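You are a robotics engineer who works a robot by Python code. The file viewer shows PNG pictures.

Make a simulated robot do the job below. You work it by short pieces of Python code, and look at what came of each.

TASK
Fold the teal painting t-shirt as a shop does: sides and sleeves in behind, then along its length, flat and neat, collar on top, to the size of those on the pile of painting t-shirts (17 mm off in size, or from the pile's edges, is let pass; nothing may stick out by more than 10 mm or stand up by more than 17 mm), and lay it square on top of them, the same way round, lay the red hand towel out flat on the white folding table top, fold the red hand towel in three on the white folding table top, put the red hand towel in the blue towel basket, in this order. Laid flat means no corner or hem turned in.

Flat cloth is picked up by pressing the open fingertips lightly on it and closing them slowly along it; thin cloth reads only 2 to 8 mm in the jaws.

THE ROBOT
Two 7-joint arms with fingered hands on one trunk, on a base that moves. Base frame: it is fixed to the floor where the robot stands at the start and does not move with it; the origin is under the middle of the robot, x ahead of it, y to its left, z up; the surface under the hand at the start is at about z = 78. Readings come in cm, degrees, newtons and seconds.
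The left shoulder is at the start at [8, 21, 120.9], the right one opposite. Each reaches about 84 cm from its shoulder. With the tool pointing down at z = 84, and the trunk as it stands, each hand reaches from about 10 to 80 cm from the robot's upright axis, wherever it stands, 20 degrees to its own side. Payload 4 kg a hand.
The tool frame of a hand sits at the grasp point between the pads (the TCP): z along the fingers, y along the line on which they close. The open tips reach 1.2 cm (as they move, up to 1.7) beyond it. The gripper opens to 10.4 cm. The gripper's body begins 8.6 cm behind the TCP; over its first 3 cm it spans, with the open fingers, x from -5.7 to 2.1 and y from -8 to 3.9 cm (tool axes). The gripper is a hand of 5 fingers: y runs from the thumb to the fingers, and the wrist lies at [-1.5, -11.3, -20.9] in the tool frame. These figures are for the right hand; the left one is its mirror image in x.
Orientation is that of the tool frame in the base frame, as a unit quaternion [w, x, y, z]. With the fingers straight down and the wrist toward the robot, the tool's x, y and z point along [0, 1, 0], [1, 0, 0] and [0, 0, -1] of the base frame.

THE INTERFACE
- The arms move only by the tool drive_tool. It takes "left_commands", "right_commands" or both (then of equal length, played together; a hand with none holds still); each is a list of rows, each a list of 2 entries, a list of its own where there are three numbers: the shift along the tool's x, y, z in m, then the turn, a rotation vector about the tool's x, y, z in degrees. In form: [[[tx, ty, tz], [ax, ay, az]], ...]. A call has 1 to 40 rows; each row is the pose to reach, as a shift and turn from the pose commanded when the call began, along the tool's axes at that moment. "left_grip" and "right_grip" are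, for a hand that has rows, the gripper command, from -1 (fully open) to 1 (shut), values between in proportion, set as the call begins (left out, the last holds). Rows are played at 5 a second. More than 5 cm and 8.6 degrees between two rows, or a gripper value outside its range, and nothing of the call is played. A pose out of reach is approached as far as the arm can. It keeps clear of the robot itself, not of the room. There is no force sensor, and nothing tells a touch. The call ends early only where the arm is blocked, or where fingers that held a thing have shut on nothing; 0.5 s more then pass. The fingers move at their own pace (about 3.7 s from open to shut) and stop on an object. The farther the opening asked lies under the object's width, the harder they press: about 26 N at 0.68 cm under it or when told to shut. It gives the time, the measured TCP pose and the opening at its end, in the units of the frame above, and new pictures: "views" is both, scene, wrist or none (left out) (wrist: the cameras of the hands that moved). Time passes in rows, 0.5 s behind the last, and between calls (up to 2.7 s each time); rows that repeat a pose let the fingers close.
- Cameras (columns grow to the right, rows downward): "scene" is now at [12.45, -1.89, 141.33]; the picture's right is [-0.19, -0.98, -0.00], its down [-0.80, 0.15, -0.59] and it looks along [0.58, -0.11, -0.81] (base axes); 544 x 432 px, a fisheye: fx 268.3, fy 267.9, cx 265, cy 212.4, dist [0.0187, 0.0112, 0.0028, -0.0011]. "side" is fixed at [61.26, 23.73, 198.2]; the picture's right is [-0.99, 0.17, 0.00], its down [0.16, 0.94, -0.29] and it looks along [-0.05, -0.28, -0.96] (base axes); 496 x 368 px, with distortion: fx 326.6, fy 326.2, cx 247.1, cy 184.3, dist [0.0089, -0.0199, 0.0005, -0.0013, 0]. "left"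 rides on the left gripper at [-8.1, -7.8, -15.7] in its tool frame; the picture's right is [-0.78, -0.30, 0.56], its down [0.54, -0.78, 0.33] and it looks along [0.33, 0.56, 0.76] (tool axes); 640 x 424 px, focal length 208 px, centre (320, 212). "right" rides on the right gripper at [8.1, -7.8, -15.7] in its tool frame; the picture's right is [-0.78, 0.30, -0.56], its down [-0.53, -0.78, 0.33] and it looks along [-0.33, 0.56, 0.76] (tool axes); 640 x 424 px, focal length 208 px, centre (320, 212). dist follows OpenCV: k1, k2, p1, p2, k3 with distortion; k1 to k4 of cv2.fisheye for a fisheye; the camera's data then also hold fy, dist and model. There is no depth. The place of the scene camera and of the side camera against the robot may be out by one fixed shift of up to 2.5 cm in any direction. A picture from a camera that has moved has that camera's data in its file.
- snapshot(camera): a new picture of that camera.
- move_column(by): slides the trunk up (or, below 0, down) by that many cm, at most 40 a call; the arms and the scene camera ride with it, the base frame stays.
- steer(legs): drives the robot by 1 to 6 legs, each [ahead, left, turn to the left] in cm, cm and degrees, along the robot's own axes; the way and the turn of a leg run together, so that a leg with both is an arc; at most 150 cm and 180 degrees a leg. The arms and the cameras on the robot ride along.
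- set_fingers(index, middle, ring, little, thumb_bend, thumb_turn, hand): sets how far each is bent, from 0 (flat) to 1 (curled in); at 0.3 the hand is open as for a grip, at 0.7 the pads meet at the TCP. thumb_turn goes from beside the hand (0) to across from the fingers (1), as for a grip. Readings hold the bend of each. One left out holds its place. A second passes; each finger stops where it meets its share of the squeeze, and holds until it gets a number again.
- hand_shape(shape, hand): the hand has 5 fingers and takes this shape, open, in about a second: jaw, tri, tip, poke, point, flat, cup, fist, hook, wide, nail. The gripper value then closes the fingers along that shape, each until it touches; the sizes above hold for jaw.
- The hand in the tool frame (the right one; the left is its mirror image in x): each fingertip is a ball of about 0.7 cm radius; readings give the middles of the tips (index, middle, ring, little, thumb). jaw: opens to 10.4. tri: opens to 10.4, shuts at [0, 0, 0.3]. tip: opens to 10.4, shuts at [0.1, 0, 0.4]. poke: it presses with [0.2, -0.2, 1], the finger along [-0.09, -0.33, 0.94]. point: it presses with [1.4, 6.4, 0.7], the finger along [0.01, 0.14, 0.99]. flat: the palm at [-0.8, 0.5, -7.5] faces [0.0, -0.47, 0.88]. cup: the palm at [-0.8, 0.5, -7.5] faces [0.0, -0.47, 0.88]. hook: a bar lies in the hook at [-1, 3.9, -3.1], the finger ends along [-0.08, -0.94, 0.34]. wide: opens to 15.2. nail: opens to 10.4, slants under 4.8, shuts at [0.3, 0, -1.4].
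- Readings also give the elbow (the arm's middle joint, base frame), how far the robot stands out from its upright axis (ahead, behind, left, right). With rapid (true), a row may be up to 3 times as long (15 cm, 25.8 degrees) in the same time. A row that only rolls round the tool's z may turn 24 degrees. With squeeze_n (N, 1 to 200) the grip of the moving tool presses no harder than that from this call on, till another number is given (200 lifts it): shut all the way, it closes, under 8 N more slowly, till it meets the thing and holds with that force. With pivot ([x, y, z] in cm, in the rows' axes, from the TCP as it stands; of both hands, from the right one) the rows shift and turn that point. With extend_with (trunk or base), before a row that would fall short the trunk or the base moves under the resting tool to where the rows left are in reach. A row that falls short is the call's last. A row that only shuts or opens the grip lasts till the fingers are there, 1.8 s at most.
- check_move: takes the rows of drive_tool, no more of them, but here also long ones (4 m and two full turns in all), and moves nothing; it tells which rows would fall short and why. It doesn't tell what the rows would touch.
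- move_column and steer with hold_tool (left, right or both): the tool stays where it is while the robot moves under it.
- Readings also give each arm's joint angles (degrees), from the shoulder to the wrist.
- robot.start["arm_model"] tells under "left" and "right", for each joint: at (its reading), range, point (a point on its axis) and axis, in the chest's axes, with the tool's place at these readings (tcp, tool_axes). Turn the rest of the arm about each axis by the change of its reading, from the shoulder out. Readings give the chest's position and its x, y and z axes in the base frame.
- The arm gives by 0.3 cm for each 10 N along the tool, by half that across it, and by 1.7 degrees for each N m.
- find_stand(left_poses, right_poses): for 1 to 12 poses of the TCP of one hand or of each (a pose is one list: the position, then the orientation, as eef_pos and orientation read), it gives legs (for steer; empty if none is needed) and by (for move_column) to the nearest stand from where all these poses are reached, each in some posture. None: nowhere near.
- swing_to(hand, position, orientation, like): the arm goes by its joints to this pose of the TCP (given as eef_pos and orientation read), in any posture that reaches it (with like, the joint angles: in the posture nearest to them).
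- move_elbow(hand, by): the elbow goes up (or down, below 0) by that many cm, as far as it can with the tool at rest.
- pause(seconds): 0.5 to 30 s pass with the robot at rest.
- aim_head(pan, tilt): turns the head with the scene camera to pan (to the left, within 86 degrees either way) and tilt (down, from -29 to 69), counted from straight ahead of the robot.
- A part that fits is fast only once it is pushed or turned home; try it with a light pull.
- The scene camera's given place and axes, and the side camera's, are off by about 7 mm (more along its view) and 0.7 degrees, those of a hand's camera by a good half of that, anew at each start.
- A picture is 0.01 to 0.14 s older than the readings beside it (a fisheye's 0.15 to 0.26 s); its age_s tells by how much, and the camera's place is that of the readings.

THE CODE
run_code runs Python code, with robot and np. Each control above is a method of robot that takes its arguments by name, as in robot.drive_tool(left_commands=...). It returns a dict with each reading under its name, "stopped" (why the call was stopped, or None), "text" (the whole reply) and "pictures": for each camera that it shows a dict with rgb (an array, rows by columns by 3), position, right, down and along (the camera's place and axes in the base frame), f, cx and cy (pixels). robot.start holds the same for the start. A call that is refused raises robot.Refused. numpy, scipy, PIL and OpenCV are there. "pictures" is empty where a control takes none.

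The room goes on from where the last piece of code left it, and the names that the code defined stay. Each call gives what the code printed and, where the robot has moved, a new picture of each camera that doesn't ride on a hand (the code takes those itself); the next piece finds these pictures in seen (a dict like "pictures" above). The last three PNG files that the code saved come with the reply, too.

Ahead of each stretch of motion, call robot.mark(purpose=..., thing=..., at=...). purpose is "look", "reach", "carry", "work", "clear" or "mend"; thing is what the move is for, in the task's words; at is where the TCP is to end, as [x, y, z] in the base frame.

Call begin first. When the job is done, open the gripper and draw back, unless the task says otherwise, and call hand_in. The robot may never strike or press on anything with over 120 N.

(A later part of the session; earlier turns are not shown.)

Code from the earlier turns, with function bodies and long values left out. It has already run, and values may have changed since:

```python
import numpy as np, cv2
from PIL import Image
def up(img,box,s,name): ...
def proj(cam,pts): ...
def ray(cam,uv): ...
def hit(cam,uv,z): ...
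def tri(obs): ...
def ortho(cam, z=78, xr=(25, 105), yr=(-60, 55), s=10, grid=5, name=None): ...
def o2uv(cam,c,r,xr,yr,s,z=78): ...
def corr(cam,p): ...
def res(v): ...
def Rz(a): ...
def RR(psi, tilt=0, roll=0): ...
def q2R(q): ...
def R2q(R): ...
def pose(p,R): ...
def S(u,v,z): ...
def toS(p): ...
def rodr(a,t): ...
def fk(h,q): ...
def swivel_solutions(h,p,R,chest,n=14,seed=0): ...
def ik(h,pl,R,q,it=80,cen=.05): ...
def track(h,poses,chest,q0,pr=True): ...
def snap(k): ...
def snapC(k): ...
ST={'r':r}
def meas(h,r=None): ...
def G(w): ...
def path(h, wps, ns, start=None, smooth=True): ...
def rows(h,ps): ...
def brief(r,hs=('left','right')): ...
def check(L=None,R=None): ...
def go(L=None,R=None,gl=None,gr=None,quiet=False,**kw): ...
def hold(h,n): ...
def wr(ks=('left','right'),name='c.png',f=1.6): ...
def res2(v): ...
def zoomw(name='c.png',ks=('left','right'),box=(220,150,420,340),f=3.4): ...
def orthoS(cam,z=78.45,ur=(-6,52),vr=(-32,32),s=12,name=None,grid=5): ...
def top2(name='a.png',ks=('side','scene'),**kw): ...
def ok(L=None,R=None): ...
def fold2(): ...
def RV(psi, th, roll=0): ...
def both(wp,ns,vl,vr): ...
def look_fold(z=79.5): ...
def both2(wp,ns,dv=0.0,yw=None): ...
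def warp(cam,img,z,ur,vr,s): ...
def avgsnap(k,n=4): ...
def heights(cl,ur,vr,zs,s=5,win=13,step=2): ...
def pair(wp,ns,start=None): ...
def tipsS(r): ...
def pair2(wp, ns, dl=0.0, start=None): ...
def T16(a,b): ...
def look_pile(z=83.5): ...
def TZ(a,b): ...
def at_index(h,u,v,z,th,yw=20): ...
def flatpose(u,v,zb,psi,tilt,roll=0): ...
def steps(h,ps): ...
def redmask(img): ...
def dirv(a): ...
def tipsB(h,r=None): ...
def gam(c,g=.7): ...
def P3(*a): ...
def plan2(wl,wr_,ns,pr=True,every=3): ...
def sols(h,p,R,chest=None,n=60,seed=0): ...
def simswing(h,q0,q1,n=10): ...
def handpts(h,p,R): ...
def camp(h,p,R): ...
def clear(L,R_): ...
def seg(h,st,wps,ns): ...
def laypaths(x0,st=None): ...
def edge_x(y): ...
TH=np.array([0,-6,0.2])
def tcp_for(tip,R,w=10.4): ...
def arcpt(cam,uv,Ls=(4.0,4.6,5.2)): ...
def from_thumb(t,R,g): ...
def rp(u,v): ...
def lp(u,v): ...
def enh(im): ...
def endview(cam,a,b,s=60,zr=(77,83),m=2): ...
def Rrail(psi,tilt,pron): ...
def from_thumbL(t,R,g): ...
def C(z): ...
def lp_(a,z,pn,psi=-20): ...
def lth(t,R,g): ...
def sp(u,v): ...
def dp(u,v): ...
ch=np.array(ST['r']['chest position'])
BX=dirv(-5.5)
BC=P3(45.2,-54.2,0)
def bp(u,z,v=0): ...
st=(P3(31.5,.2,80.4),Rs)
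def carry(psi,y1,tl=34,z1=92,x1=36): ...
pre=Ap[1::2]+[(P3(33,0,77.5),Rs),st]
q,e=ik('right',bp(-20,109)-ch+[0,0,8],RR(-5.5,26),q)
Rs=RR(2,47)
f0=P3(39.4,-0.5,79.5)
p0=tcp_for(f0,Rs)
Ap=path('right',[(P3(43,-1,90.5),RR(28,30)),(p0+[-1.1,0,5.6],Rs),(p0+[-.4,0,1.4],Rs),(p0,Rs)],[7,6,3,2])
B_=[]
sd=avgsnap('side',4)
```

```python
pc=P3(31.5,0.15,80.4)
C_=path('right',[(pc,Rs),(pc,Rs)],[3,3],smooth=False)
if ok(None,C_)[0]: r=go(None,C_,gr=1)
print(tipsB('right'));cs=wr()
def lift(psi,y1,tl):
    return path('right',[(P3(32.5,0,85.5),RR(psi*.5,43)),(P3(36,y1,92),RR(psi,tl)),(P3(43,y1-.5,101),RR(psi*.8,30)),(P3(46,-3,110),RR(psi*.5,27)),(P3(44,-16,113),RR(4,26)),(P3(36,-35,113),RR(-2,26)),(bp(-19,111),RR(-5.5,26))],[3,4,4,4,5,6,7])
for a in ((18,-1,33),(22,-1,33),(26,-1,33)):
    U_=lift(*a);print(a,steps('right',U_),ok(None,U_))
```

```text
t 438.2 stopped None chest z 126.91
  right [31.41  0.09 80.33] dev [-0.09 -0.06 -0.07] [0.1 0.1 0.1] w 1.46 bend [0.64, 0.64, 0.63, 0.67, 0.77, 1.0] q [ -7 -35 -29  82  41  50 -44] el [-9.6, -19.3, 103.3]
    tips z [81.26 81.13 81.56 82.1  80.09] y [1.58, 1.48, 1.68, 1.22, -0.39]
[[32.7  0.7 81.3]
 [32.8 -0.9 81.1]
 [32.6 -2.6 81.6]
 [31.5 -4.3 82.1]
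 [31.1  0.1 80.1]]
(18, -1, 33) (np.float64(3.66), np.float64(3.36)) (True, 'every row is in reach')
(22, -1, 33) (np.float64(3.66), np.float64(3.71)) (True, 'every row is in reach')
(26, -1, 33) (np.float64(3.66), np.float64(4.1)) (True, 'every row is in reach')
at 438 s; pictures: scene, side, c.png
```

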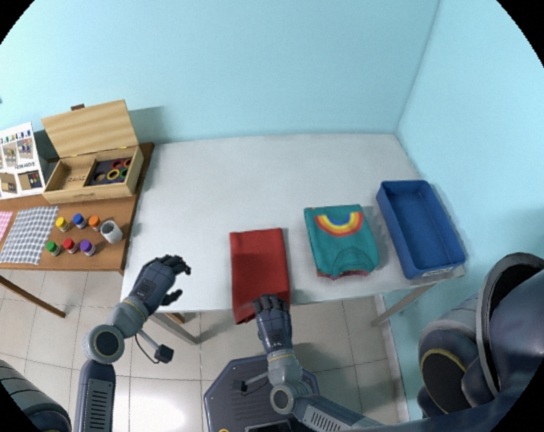

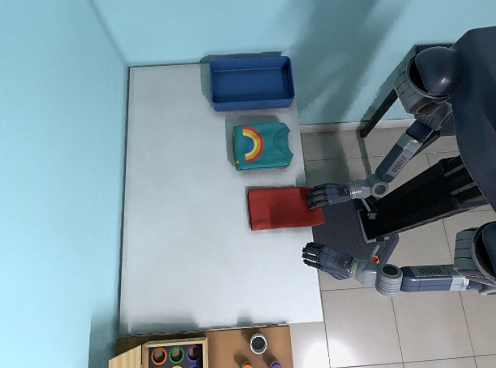

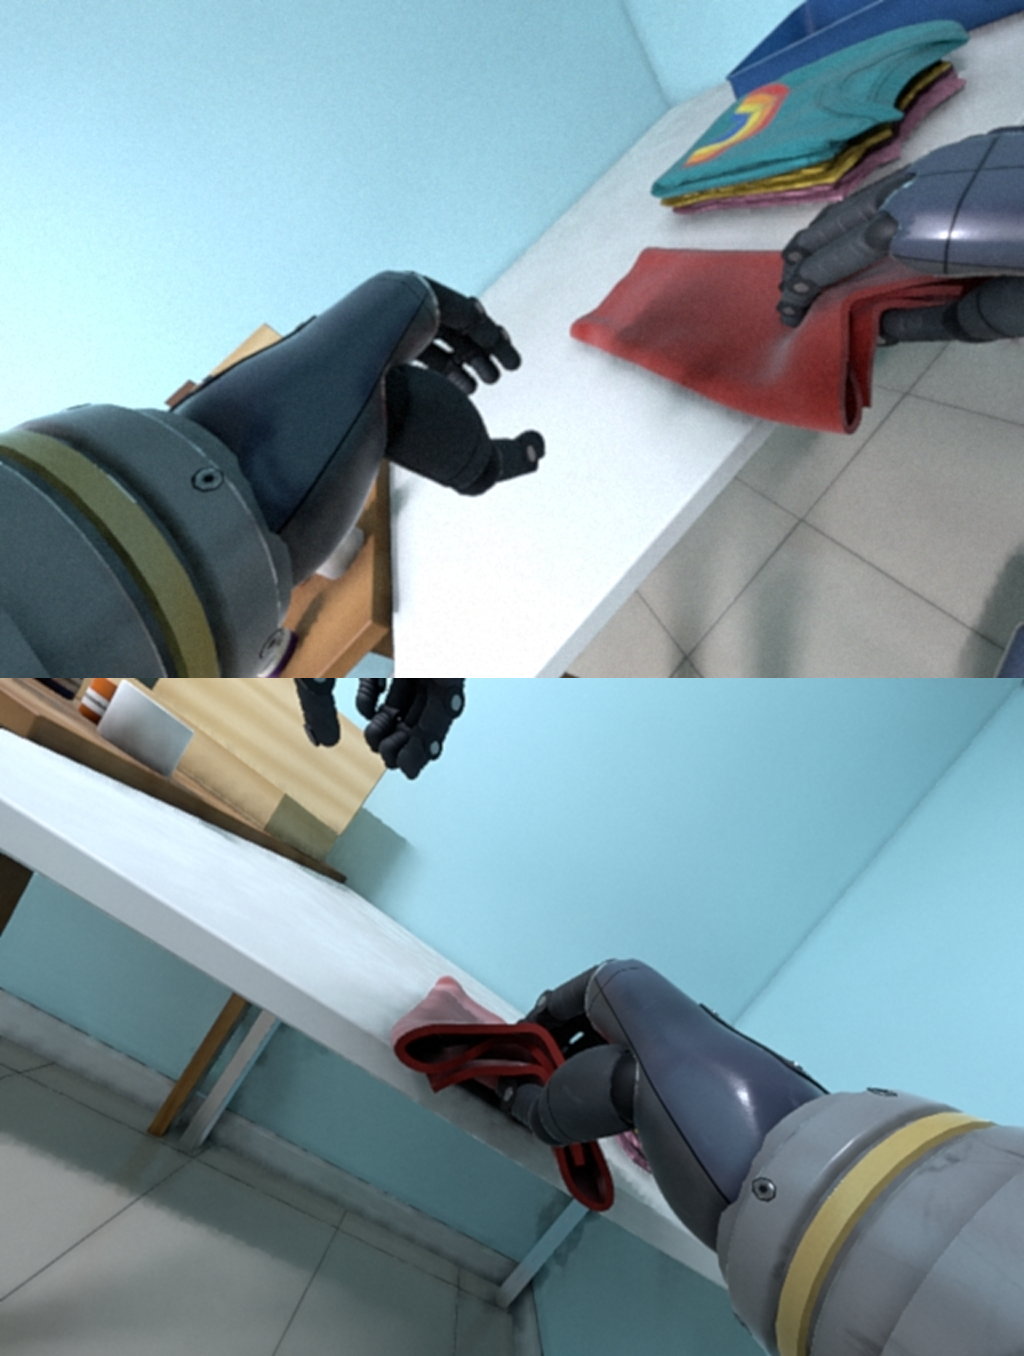

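```python
U_=lift(21,-1,33)
robot.mark(purpose='carry',thing='red hand towel',at=[float(v) for v in bp(7,82).round(1)])
if ok(None,U_)[0]: r=go(None,U_[:15])
print(tipsB('right'));cs=wr()
```

```text
t 442.5 stopped None chest z 126.83
  right [ 45.96  -2.99 109.96] dev [-0.04  0.01 -0.04] [ 0.  -0.   0.3] w 1.23 bend [0.64, 0.65, 0.7, 0.68, 0.75, 1.0] q [ 14  17 -40 134  -8 -85  17] el [15.7, -19.0, 97.7]
    tips z [110.28 110.24 110.38 111.61 109.71] y [1.46, 1.4, 0.92, 1.23, -0.47]
[[ 47.3  -2.1 110.3]
 [ 47.6  -3.8 110.2]
 [ 47.3  -5.5 110.4]
 [ 47.3  -7.1 111.6]
 [ 45.5  -2.8 109.7]]
at 443 s; pictures: scene, side, c.png
```

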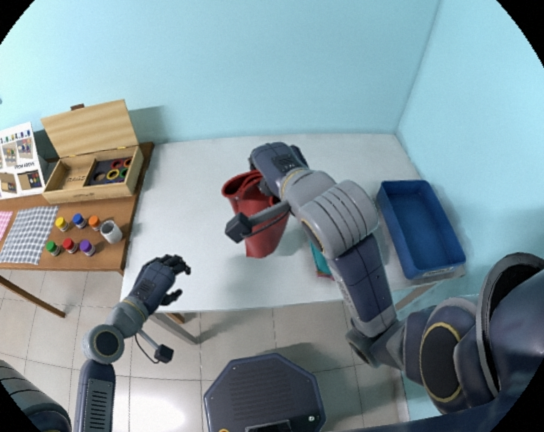

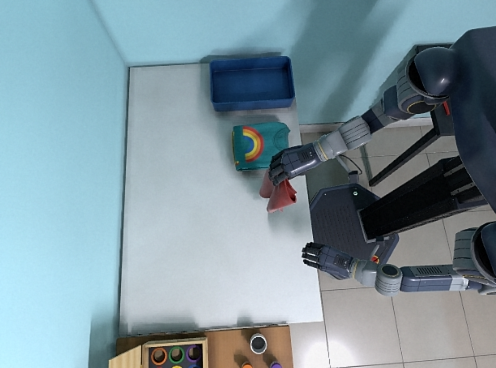

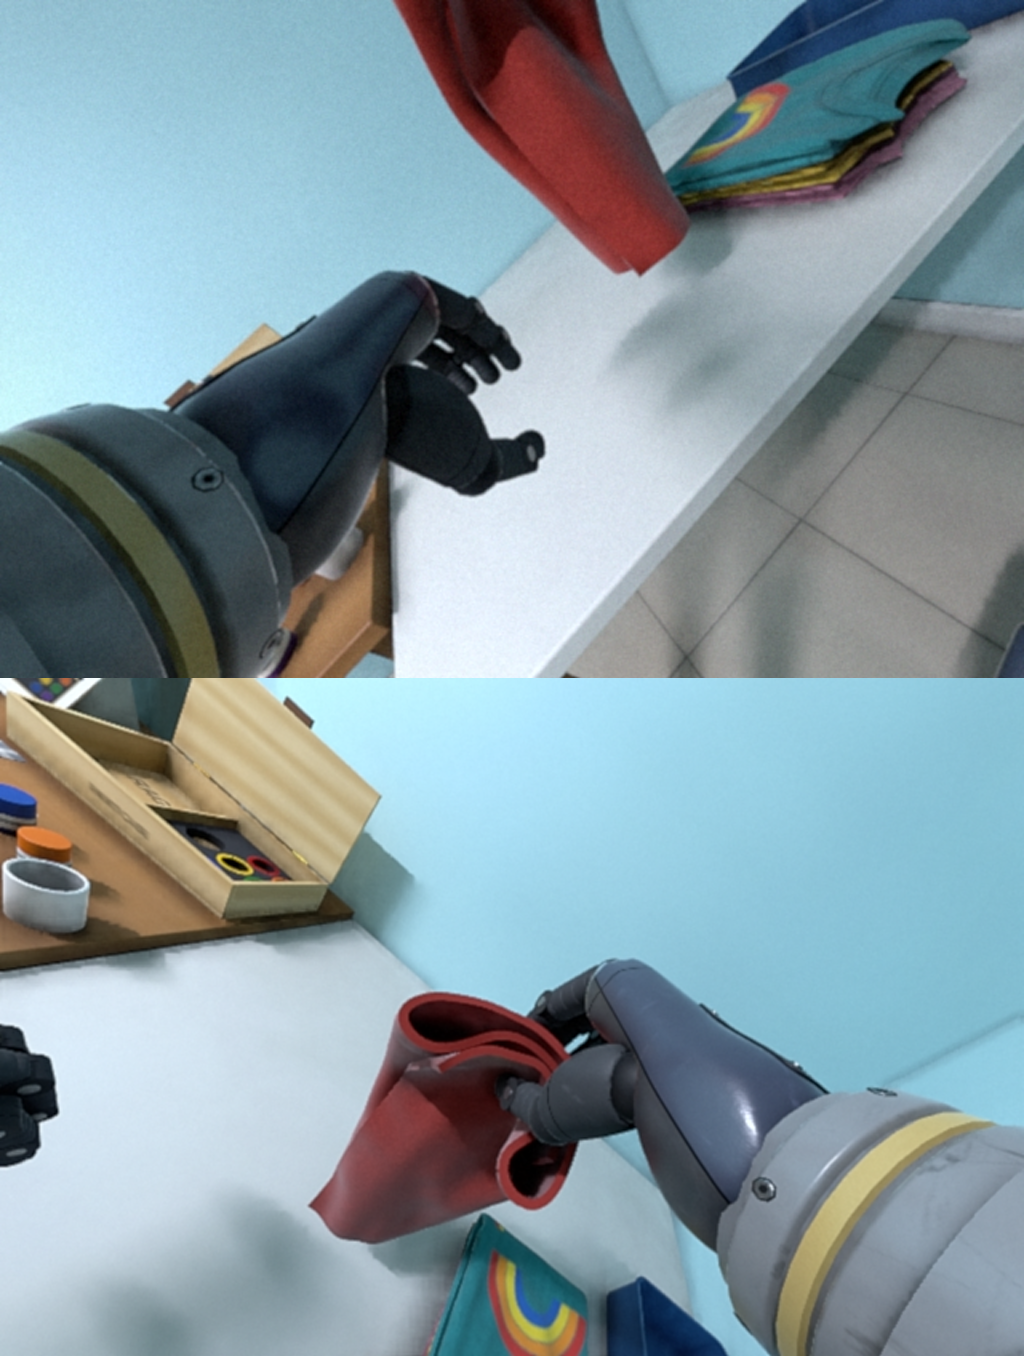

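```python
cr=avgsnap('right',6);cl=avgsnap('left',6);sc=avgsnap('scene',6);sd=avgsnap('side',6)
print(tri([(cr,(193.6,329.6)),(cl,(399.6,171.4)),(sc,(246,256))]))
print(tri([(cr,(222,351)),(cl,(428,146))]))
A=cv2.resize(gam(sc)['rgb'][160:270,210:310],None,fx=7,fy=7,interpolation=cv2.INTER_CUBIC)
B=cv2.resize(gam(cr)['rgb'][180:373,180:380],None,fx=4,fy=4,interpolation=cv2.INTER_CUBIC)[:770]
Image.fromarray(np.hstack([A,B])).save('a.png')
for uv in ((262,258),(272,252),(279,240)): print(hit(sc,uv,86.5).round(1))
```

```text
(array([45.19806391,  0.97427995, 85.0153034 ]), [array([-9.4, 12.4]), array([-6.5,  1.7]), array([ 1.7, -4.1])])
(array([45.54818345, -5.20208361, 84.34015699]), [array([-0.6, 12.7]), array([-11. ,   2.9])])
[42.1 -2.2 86.5]
[43.3 -5.  86.5]
[46.4 -7.5 86.5]
at 447 s; pictures: a.png
```

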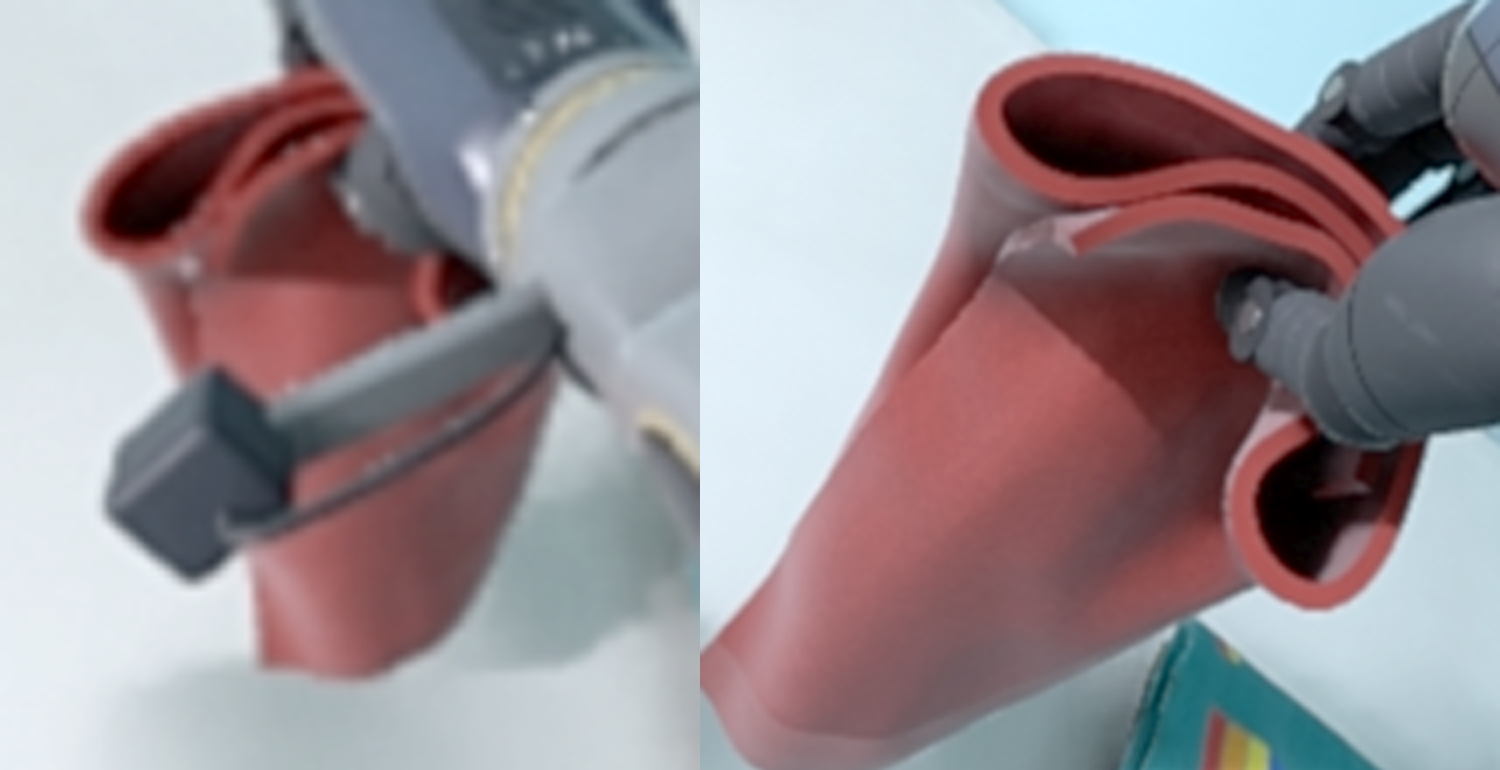

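```python
Cy=path('right',[(P3(44.5,-13,113.5),RR(5,26)),(P3(36,-34,114),RR(-3,26)),(bp(-21.5,111.5,1.5),RR(-9,26)),(bp(-22,106.3),RR(-8,26)),(bp(-15.5,103.3),RR(-6,24)),(bp(-9,99),RR(-5.5,18))],[4,7,7,4,4,4])
rest=seg('right',Cy[-1],[(bp(-2,92.5),RR(-5.5,8)),(bp(2.5,86.5),RR(-5.5,-3)),(bp(5,82.5),RR(-5.5,-10)),(bp(9,85),RR(-5.5,0))],[3,2,2,2])
print(steps('right',Cy),ok(None,Cy),ok(None,Cy+rest))
q=track('right',(Cy+rest)[2::3],np.array(ST['r']['chest position']),ST['r']['right_joint angles'])
print(min((p+R@[-1.5,-11.3,-20.9])[1] for p,R in Cy+rest))
```

```text
(np.float64(3.7), np.float64(1.51)) (True, 'every row is in reach') (True, 'every row is in reach')
r [ 45. -10. 113.] err 0.0 [ 29  25 -38 139   7 -95  14] elbow [ 18. -22.  99.] margin 8@4
r [ 43. -19. 114.] err 0.0 [ 63  30 -47 141  30 -93  12] elbow [ 14. -29. 100.] margin 5@4
r [ 39. -28. 114.] err 0.0 [ 75  26 -25 138  50 -97  -7] elbow [ 11. -27.  99.] margin 8@4
r [ 34. -37. 114.] err 0.0 [  81   28   -9  129   63 -104  -21] elbow [ 10. -28.  99.] margin 11@6
r [ 28. -45. 113.] err 0.0 [  89   33    1  115   69 -110  -35] elbow [  9. -30. 101.] margin 5@6
r [ 24. -51. 112.] err 0.0 [  91   35    7  105   67 -112  -44] elbow [  8. -32. 101.] margin 3@6
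r [ 23. -52. 108.] err 0.0 [  89   31   11  100   64 -111  -54] elbow [  9. -30. 100.] margin 4@6
r [ 26. -52. 105.] err 0.0 [  84   29   12   97   60 -107  -58] elbow [ 10. -29. 100.] margin 7@6
r [ 31. -53. 102.] err 0.0 [ 77  29   9  94  54 -99 -58] elbow [ 12. -28. 100.] margin 15@6
r [ 36. -53.  99.] err 0.0 [ 70  30   6  88  47 -92 -57] elbow [ 13. -28. 100.] margin 23@6
r [ 43. -54.  92.] err 0.0 [ 61  34   1  72  36 -81 -54] elbow [ 16. -29. 101.] margin 34@6
r [ 49. -55.  84.] err 0.0 [ 52  46  -3  42  25 -68 -50] elbow [ 21. -32. 105.] margin 40@4
r [ 54. -55.  85.] err 0.0 [ 49  52   0  33  29 -59 -53] elbow [ 23. -33. 107.] margin 30@4
-55.47264906675426
at 447 s; pictures: scene, side
```

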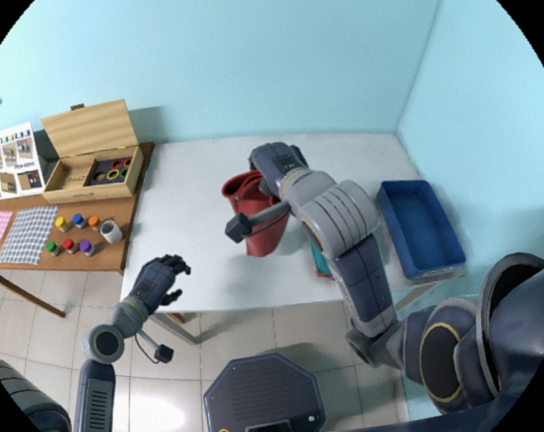

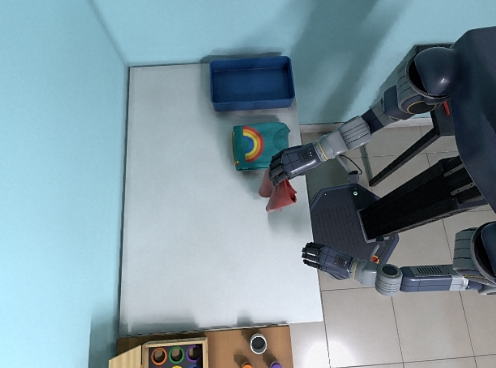

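```python
Cy=path('right',[(P3(45,-13,113.5),RR(5,28)),(P3(37,-34,114),RR(-3,31)),(bp(-21.5,111.5,1.2),RR(-9,33)),(bp(-22,106.3),RR(-8,32)),(bp(-15.5,103.3),RR(-6,27)),(bp(-9,99),RR(-5.5,18))],[4,7,7,4,4,4])
if ok(None,Cy)[0]: r=go(None,Cy)
cr=avgsnap('right',3);sc=avgsnap('scene',4);sd=avgsnap('side',4)
A=cv2.resize(gam(sc,.6)['rgb'][160:300,350:490],None,fx=5,fy=5,interpolation=cv2.INTER_CUBIC)
B=cv2.resize(gam(sd,.6)['rgb'][30:130,200:320],None,fx=7,fy=7,interpolation=cv2.INTER_CUBIC)
Image.fromarray(np.hstack([A,B])).save('a.png')
cs=wr(('right',),f=2)
```

```text
t 453.4 stopped None chest z 126.86
  right [ 36.49 -53.42  98.88] dev [ 0.25 -0.08 -0.12] [-0.2  0.   0.2] w 0.59 bend [0.64, 0.65, 0.71, 0.7, 0.72, 1.0] q [ 75  29   0  88  50 -90 -56] el [12.2, -28.4, 99.7]
    tips z [ 98.95  98.97  99.05 100.26  98.57] y [1.47, 1.18, 0.58, 0.92, -0.47]
at 454 s; pictures: scene, side, a.png, c.png
```

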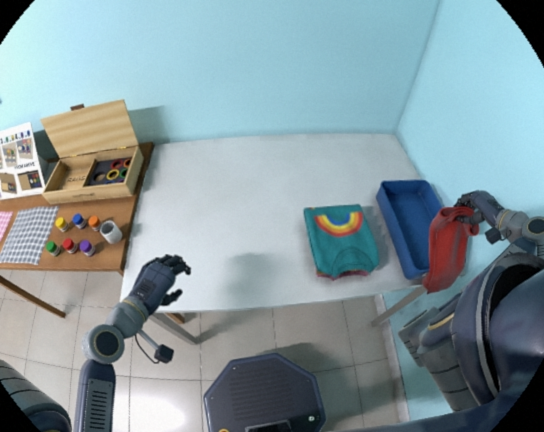

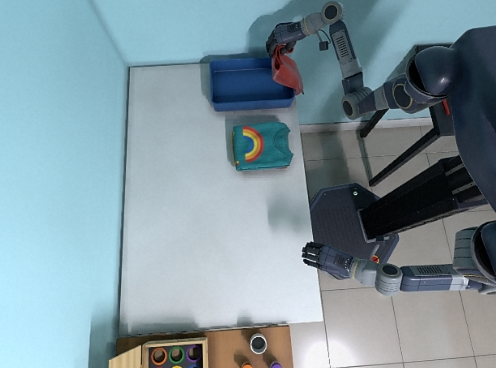

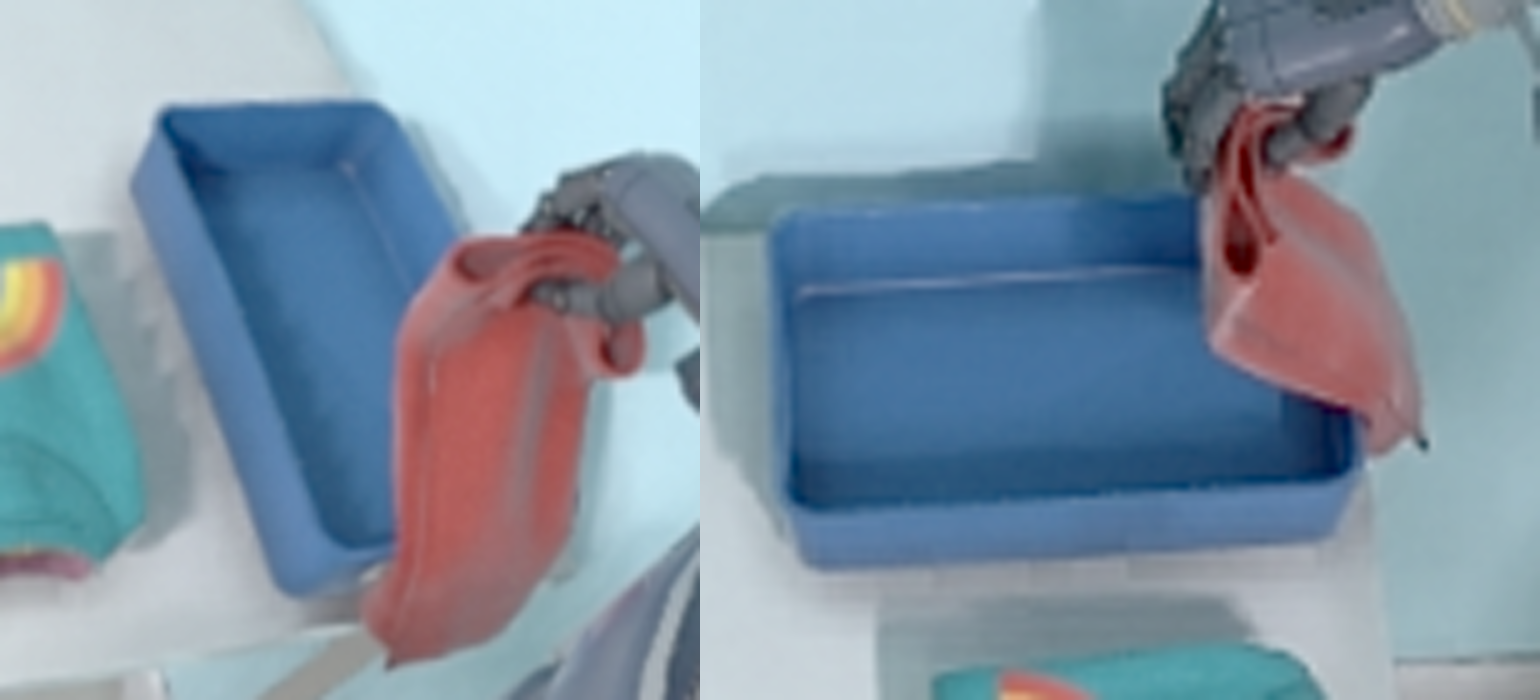

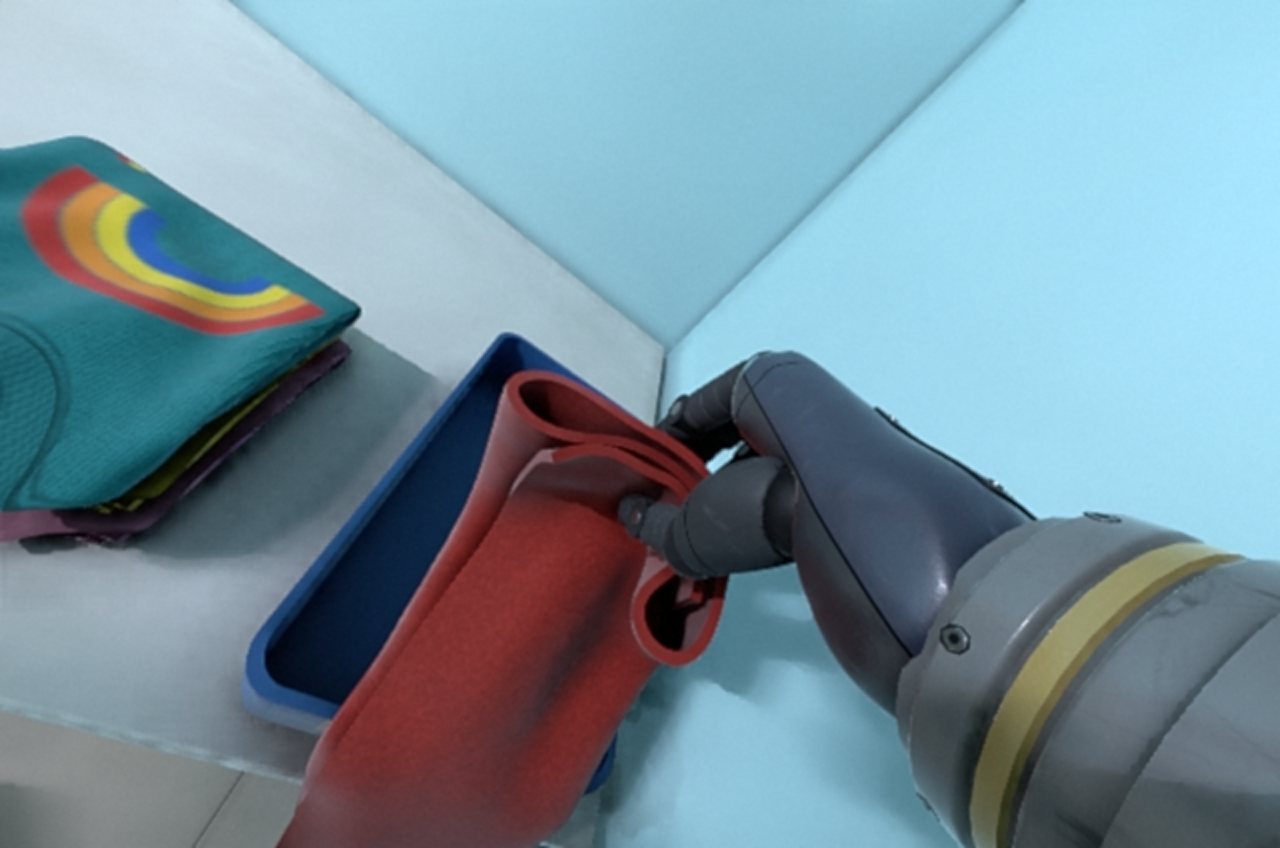

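```python
rest=path('right',[(bp(-2,93,.6),RR(-5.5,8)),(bp(3,87,.6),RR(-5.5,-3)),(bp(5.6,82.6,.6),RR(-5.5,-10))],[4,4,4])
print(steps('right',rest),ok(None,rest))
if ok(None,rest)[0]: r=go(None,rest)
def bview():
    global cr,sc,sd
    cr=avgsnap('right',3);sc=avgsnap('scene',4);sd=avgsnap('side',4)
    A=cv2.resize(gam(sc,.6)['rgb'][160:300,350:490],None,fx=5,fy=5,interpolation=cv2.INTER_CUBIC)
    B=cv2.resize(gam(sd,.6)['rgb'][30:130,200:320],None,fx=7,fy=7,interpolation=cv2.INTER_CUBIC)
    Image.fromarray(np.hstack([A,B])).save('a.png')
    Image.fromarray(cv2.resize(gam(cr,.6)['rgb'],None,fx=2,fy=2,interpolation=cv2.INTER_CUBIC)).save('c.png')
bview()
```

```text
(np.float64(2.47), np.float64(2.75)) (True, 'every row is in reach')
t 457.0 stopped None chest z 126.88
  right [ 50.98 -54.14  82.56] dev [ 0.15 -0.   -0.04] [-0.4 -0.2  0.3] w 0.31 bend [0.65, 0.67, 0.71, 0.71, 0.71, 1.0] q [ 53  51 -14  34  29 -64 -45] el [21.7, -33.7, 106.3]
    tips z [81.96 81.92 82.47 83.6  82.43] y [1.32, 1.05, 0.41, 0.76, -0.58]
at 457 s; pictures: scene, side, a.png, c.png
```

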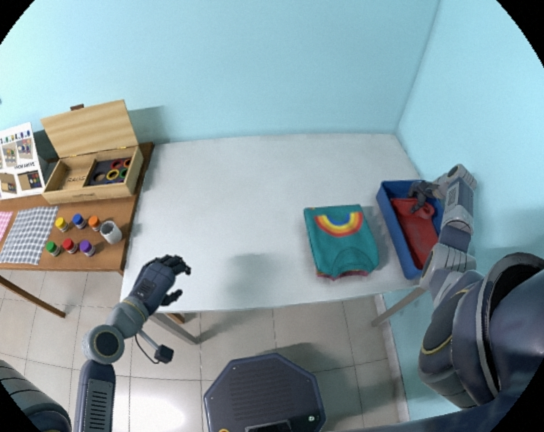

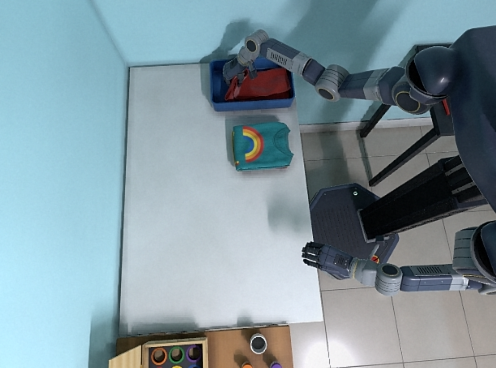

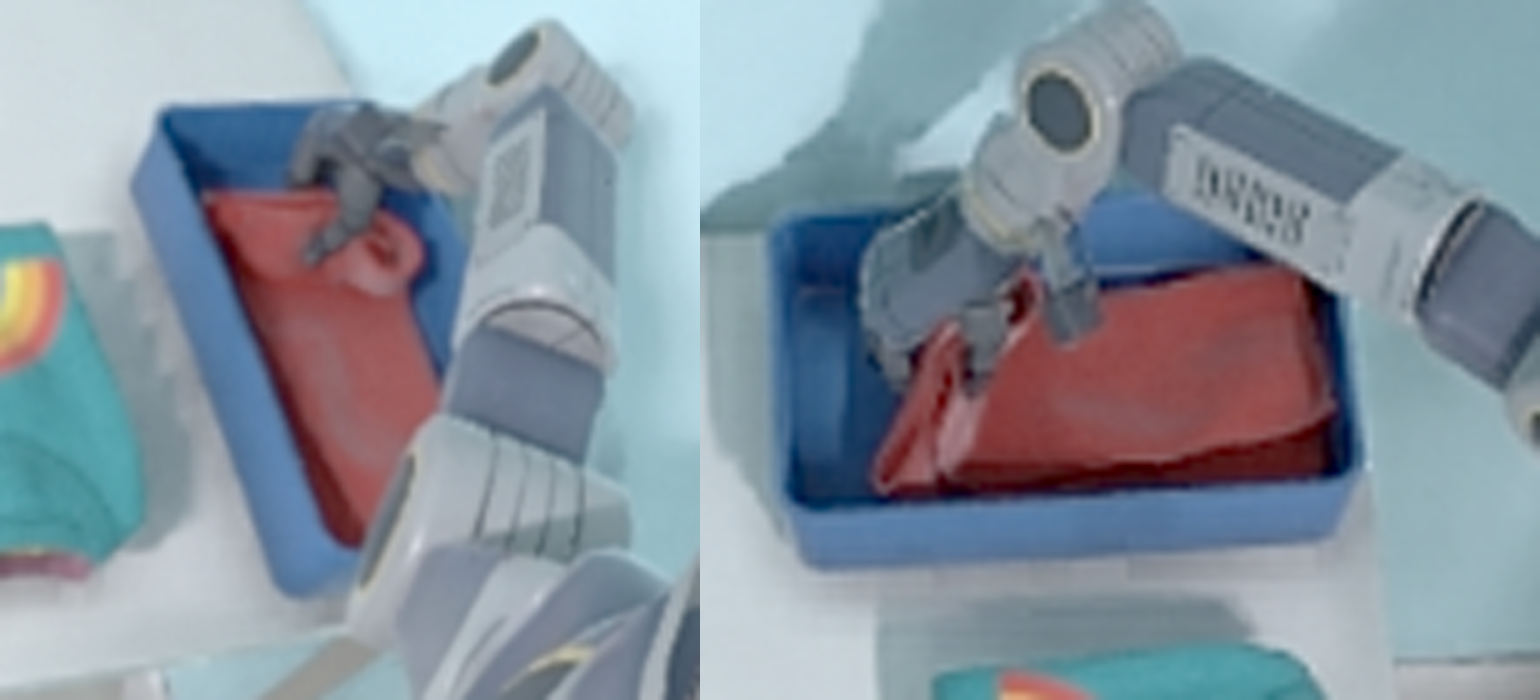

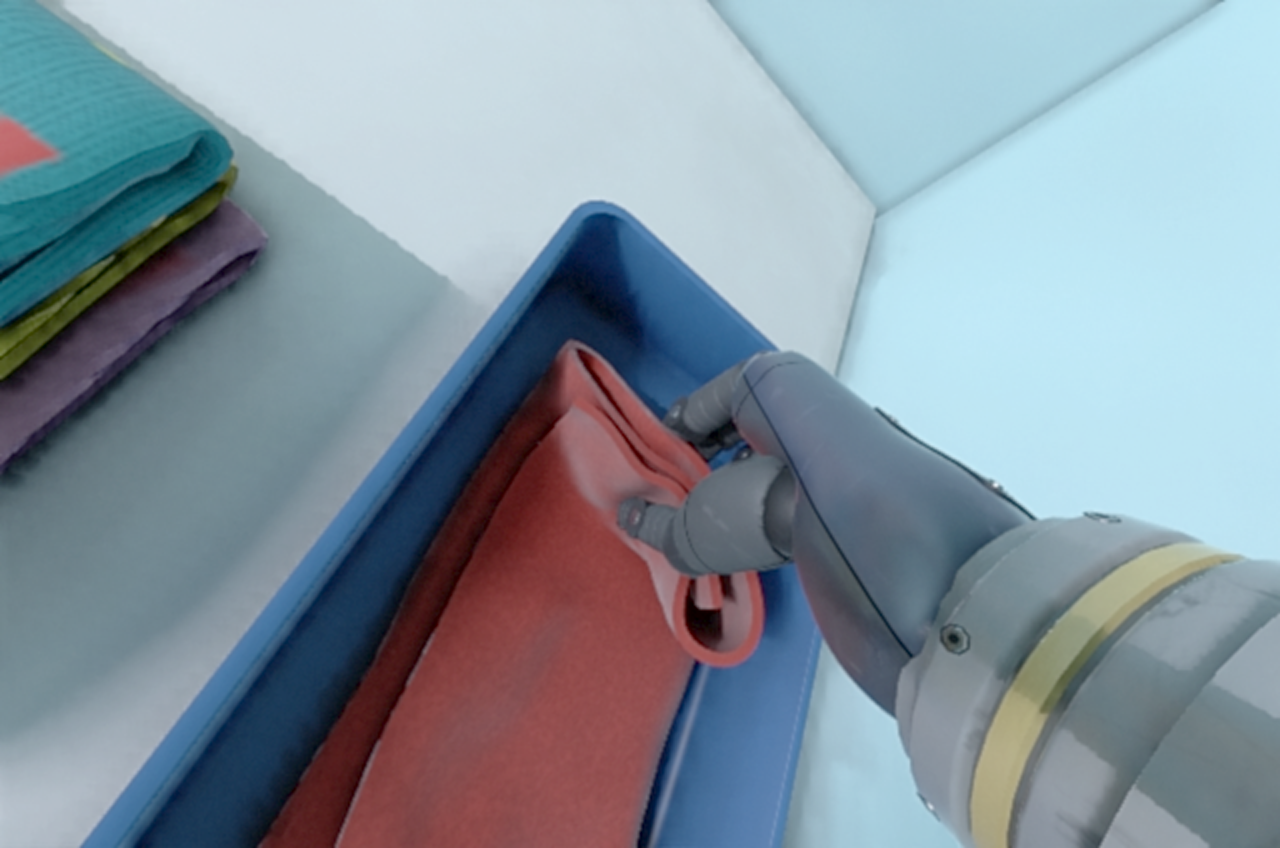

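```python
cr=avgsnap('right',8);sd=avgsnap('side',8);sc=avgsnap('scene',8)
ims=[ortho(gam(c,.55),79.6,(24,66),(-68,-40),17,2) for c in (sd,cr,sc)]
Image.fromarray(np.hstack(ims)).save('a.png')
print(cr['position'])
def sdp(u,v): return (200+(u-700+.5)/7-.5,30+(v+.5)/7-.5)
def scp(u,v): return (350+(u+.5)/5-.5,160+(v+.5)/5-.5)
print('left loop top',tri([(sd,sdp(880,488)),(cr,(571/2,343/2))]))
print('right loop',tri([(sc,scp(388,290)),(cr,(722/2,662/2))]))
```

```text
[ 46.63674082 -45.30544828  99.67723324]
left loop top (array([ 56.68216002, -48.26155032,  82.14980525]), [array([0.2, 0.3]), array([ 1.4, -0.3])])
right loop (array([ 45.91274428, -57.56907662,  84.76841727]), [array([ 2.7, -1.5]), array([-12.4,  -5.2])])
at 457 s; pictures: a.png
```

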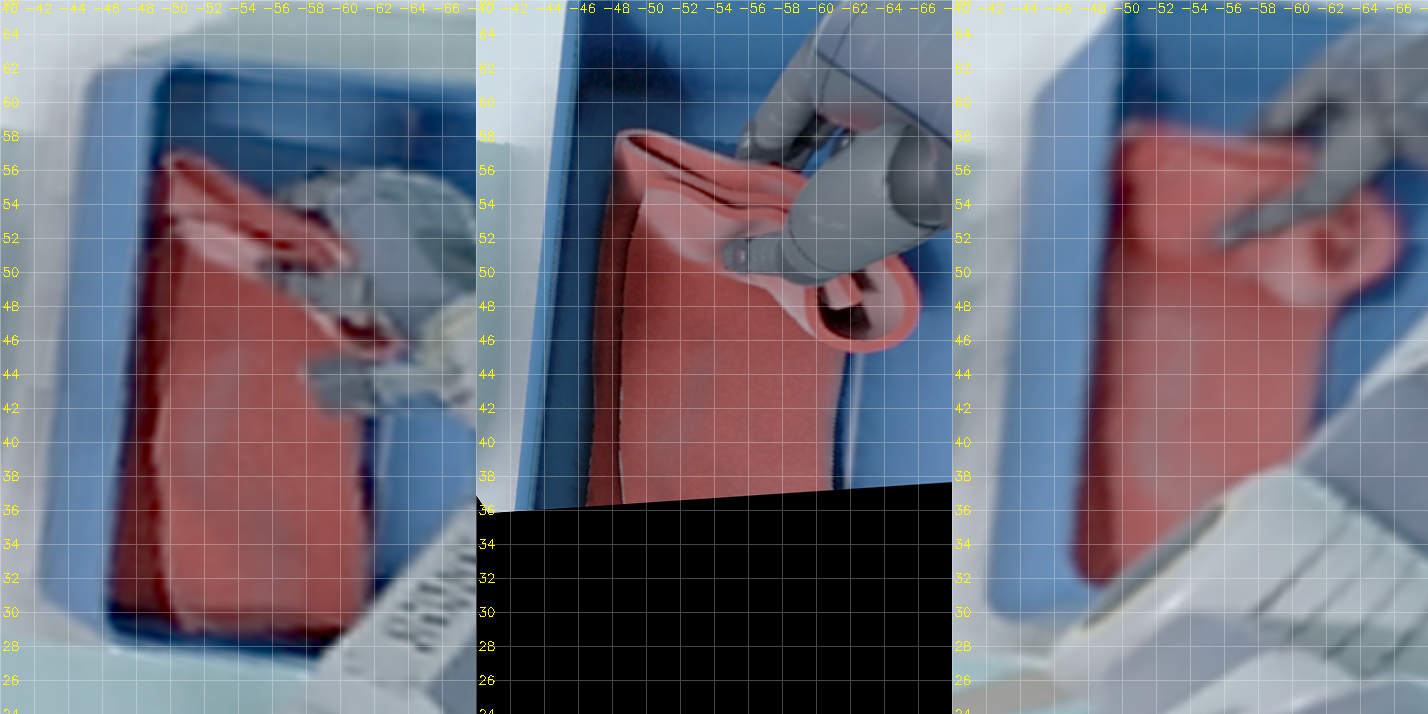

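```python
P1=path('right',[(bp(7.7,81.6,.4),RR(3,-12))],[4])
P2=seg('right',P1[-1],[(bp(7.7,82.8,.3),RR(2,-6)),(bp(9.5,85,.2),RR(-1,16)),(bp(12,86.3,0),RR(-3,31)),(bp(10,93,1.5),RR(-4,26)),(bp(5,99,6),RR(-5,22))],[7,3,2,3,3])
print(steps('right',P1+P2),ok(None,P1+P2))
HP=np.array([[.6,0,.4],[-2.8,0,0],[-4.3,.3,-1.2],[1.5,3.0,-4],[-5,3.0,-4],[2,3.2,-9],[-5.5,3.2,-9]])
for i,(p,R) in enumerate(P1+P2):
    w=0.3 if i<4 else min(4.5,.3+.56*(i-3));pts=HP.copy();pts[:3,1]+=.7+w/2;pts[3:5,1]+=.3+w/4
    X=p+pts@R.T;u=(X-BC)@BX;m=X[:,2]<86.2
    print(i,np.round(u[m].max(),1) if m.any() else '-',end=' | ')
if ok(None,P1+P2)[0]:
    r=go(None,P1,quiet=True)
    robot.mark(purpose='clear',thing='red hand towel (in the basket)',at=[float(v) for v in P2[-1][0].round(1)])
    r=go(None,P2,gr=G(4.5))
bview()
```

```text
(np.float64(3.39), np.float64(7.57)) (True, 'every row is in reach')
0 10.4 | 1 11.1 | 2 11.8 | 3 12.5 | 4 12.6 | 5 12.7 | 6 12.8 | 7 12.8 | 8 12.9 | 9 13.0 | 10 11.5 | 11 11.7 | 12 12.1 | 13 12.5 | 14 - | 15 - | 16 - | 17 - | 18 - | 19 - | 20 - | 21 - | t 462.9 stopped None chest z 126.86
  right [ 50.82 -48.58  98.98] dev [ 0.07  0.13 -0.02] [-0.1 -0.1  0.1] w 4.34 bend [0.52, 0.52, 0.53, 0.53, 0.54, 1.0] q [ 56  31  -2  84  43 -72 -46] el [16.5, -27.1, 100.0]
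    tips z [ 99.71  99.72 100.16 101.33  97.49] y [2.96, 2.95, 3.02, 3.16, -3.15]
at 463 s; pictures: scene, side, a.png, c.png
```

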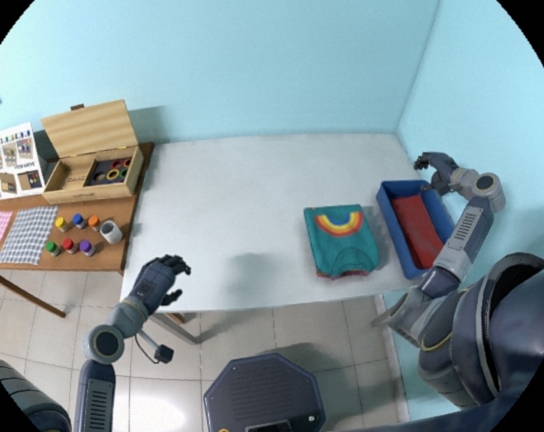

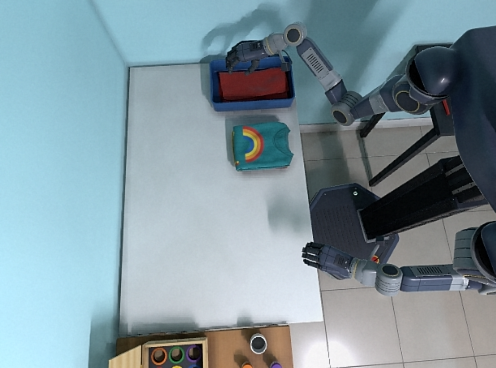

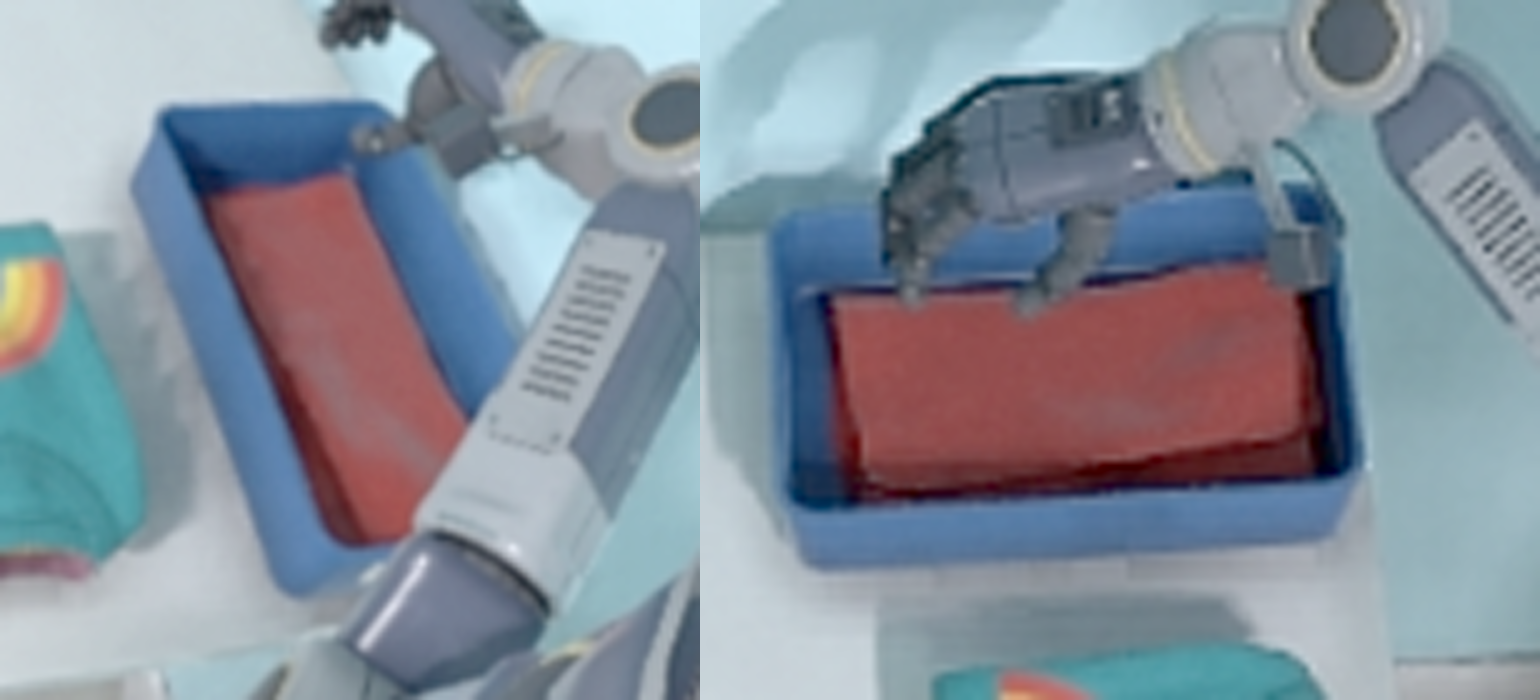

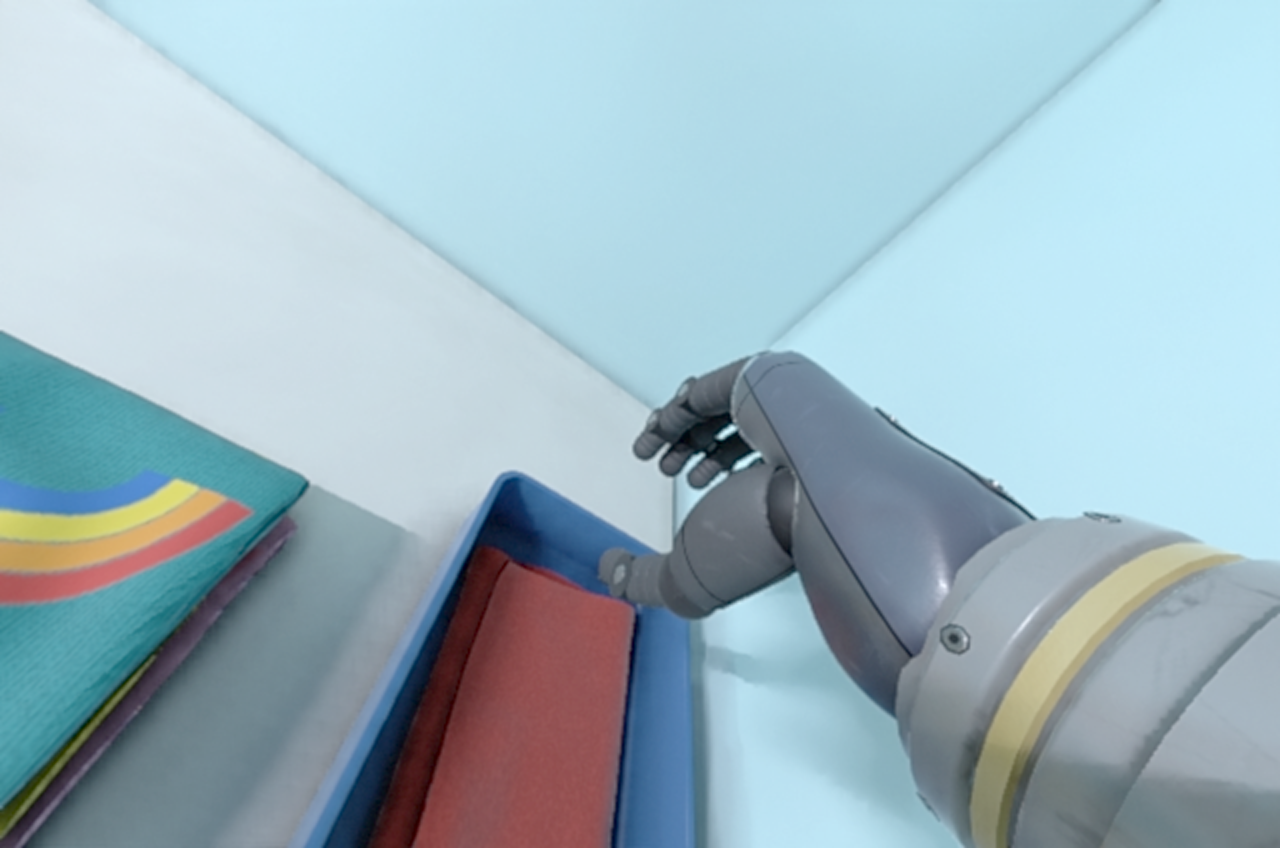

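```python
crA=avgsnap('right',6);clA=avgsnap('left',6)
L=path('left',[(P3(34,24,99),RR(-25,25))],[10]);R_=path('right',[(P3(42,-41,102),RR(3,24)),(P3(33,-34,103),RR(10,27))],[5,5])
print(steps('left',L),steps('right',R_),ok(L,R_))
robot.mark(purpose='clear',thing='red hand towel (in the basket)',at=[33,-34,103])
if ok(L,R_)[0]: r=go(L,R_,gl=-1,gr=-1)
sd=avgsnap('side',10);sc=avgsnap('scene',10);cr=avgsnap('right',6);cl=avgsnap('left',6)
a=ortho(gam(sd,.6),79.6,(24,66),(-68,-40),18,2)
b=ortho(gam(sd,.7),83,(26,68),(-42,-10),18,2)
Image.fromarray(np.hstack([a,b])).save('a.png')
Image.fromarray(np.vstack([cv2.resize(gam(c)['rgb'],None,fx=1.7,fy=1.7,interpolation=cv2.INTER_CUBIC) for c in (cr,clA)])).save('c.png')
```

```text
(np.float64(1.1), np.float64(0.76)) (np.float64(2.48), np.float64(1.65)) (True, 'every row is in reach')
t 466.1 stopped None chest z 126.86
  left [33.93 24.02 98.96] dev [-0.07  0.02 -0.04] [-0.2  0.  -0.2] w 9.69 bend [0.31, 0.3, 0.3, 0.3, 0.33, 0.97] q [-20 -42  37 138  60 -49 -41] el [-11.8, 32.1, 105.5]
    tips z [101.15 101.07 101.56 103.07  96.3 ] y [5.77, 5.87, 6.01, 5.64, -5.93]
  right [ 33.1  -34.09 102.92] dev [ 0.1  -0.09 -0.08] [-0.1  0.1  0.5] w 10.3 bend [0.31, 0.3, 0.3, 0.3, 0.3, 0.97] q [  69    6    9  121   67 -104  -56] el [9.4, -16.8, 96.8]
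    tips z [105.24 105.3  105.52 107.18 100.09] y [5.76, 5.93, 5.85, 5.7, -5.95]
at 477 s; pictures: scene, side, a.png, c.png
```

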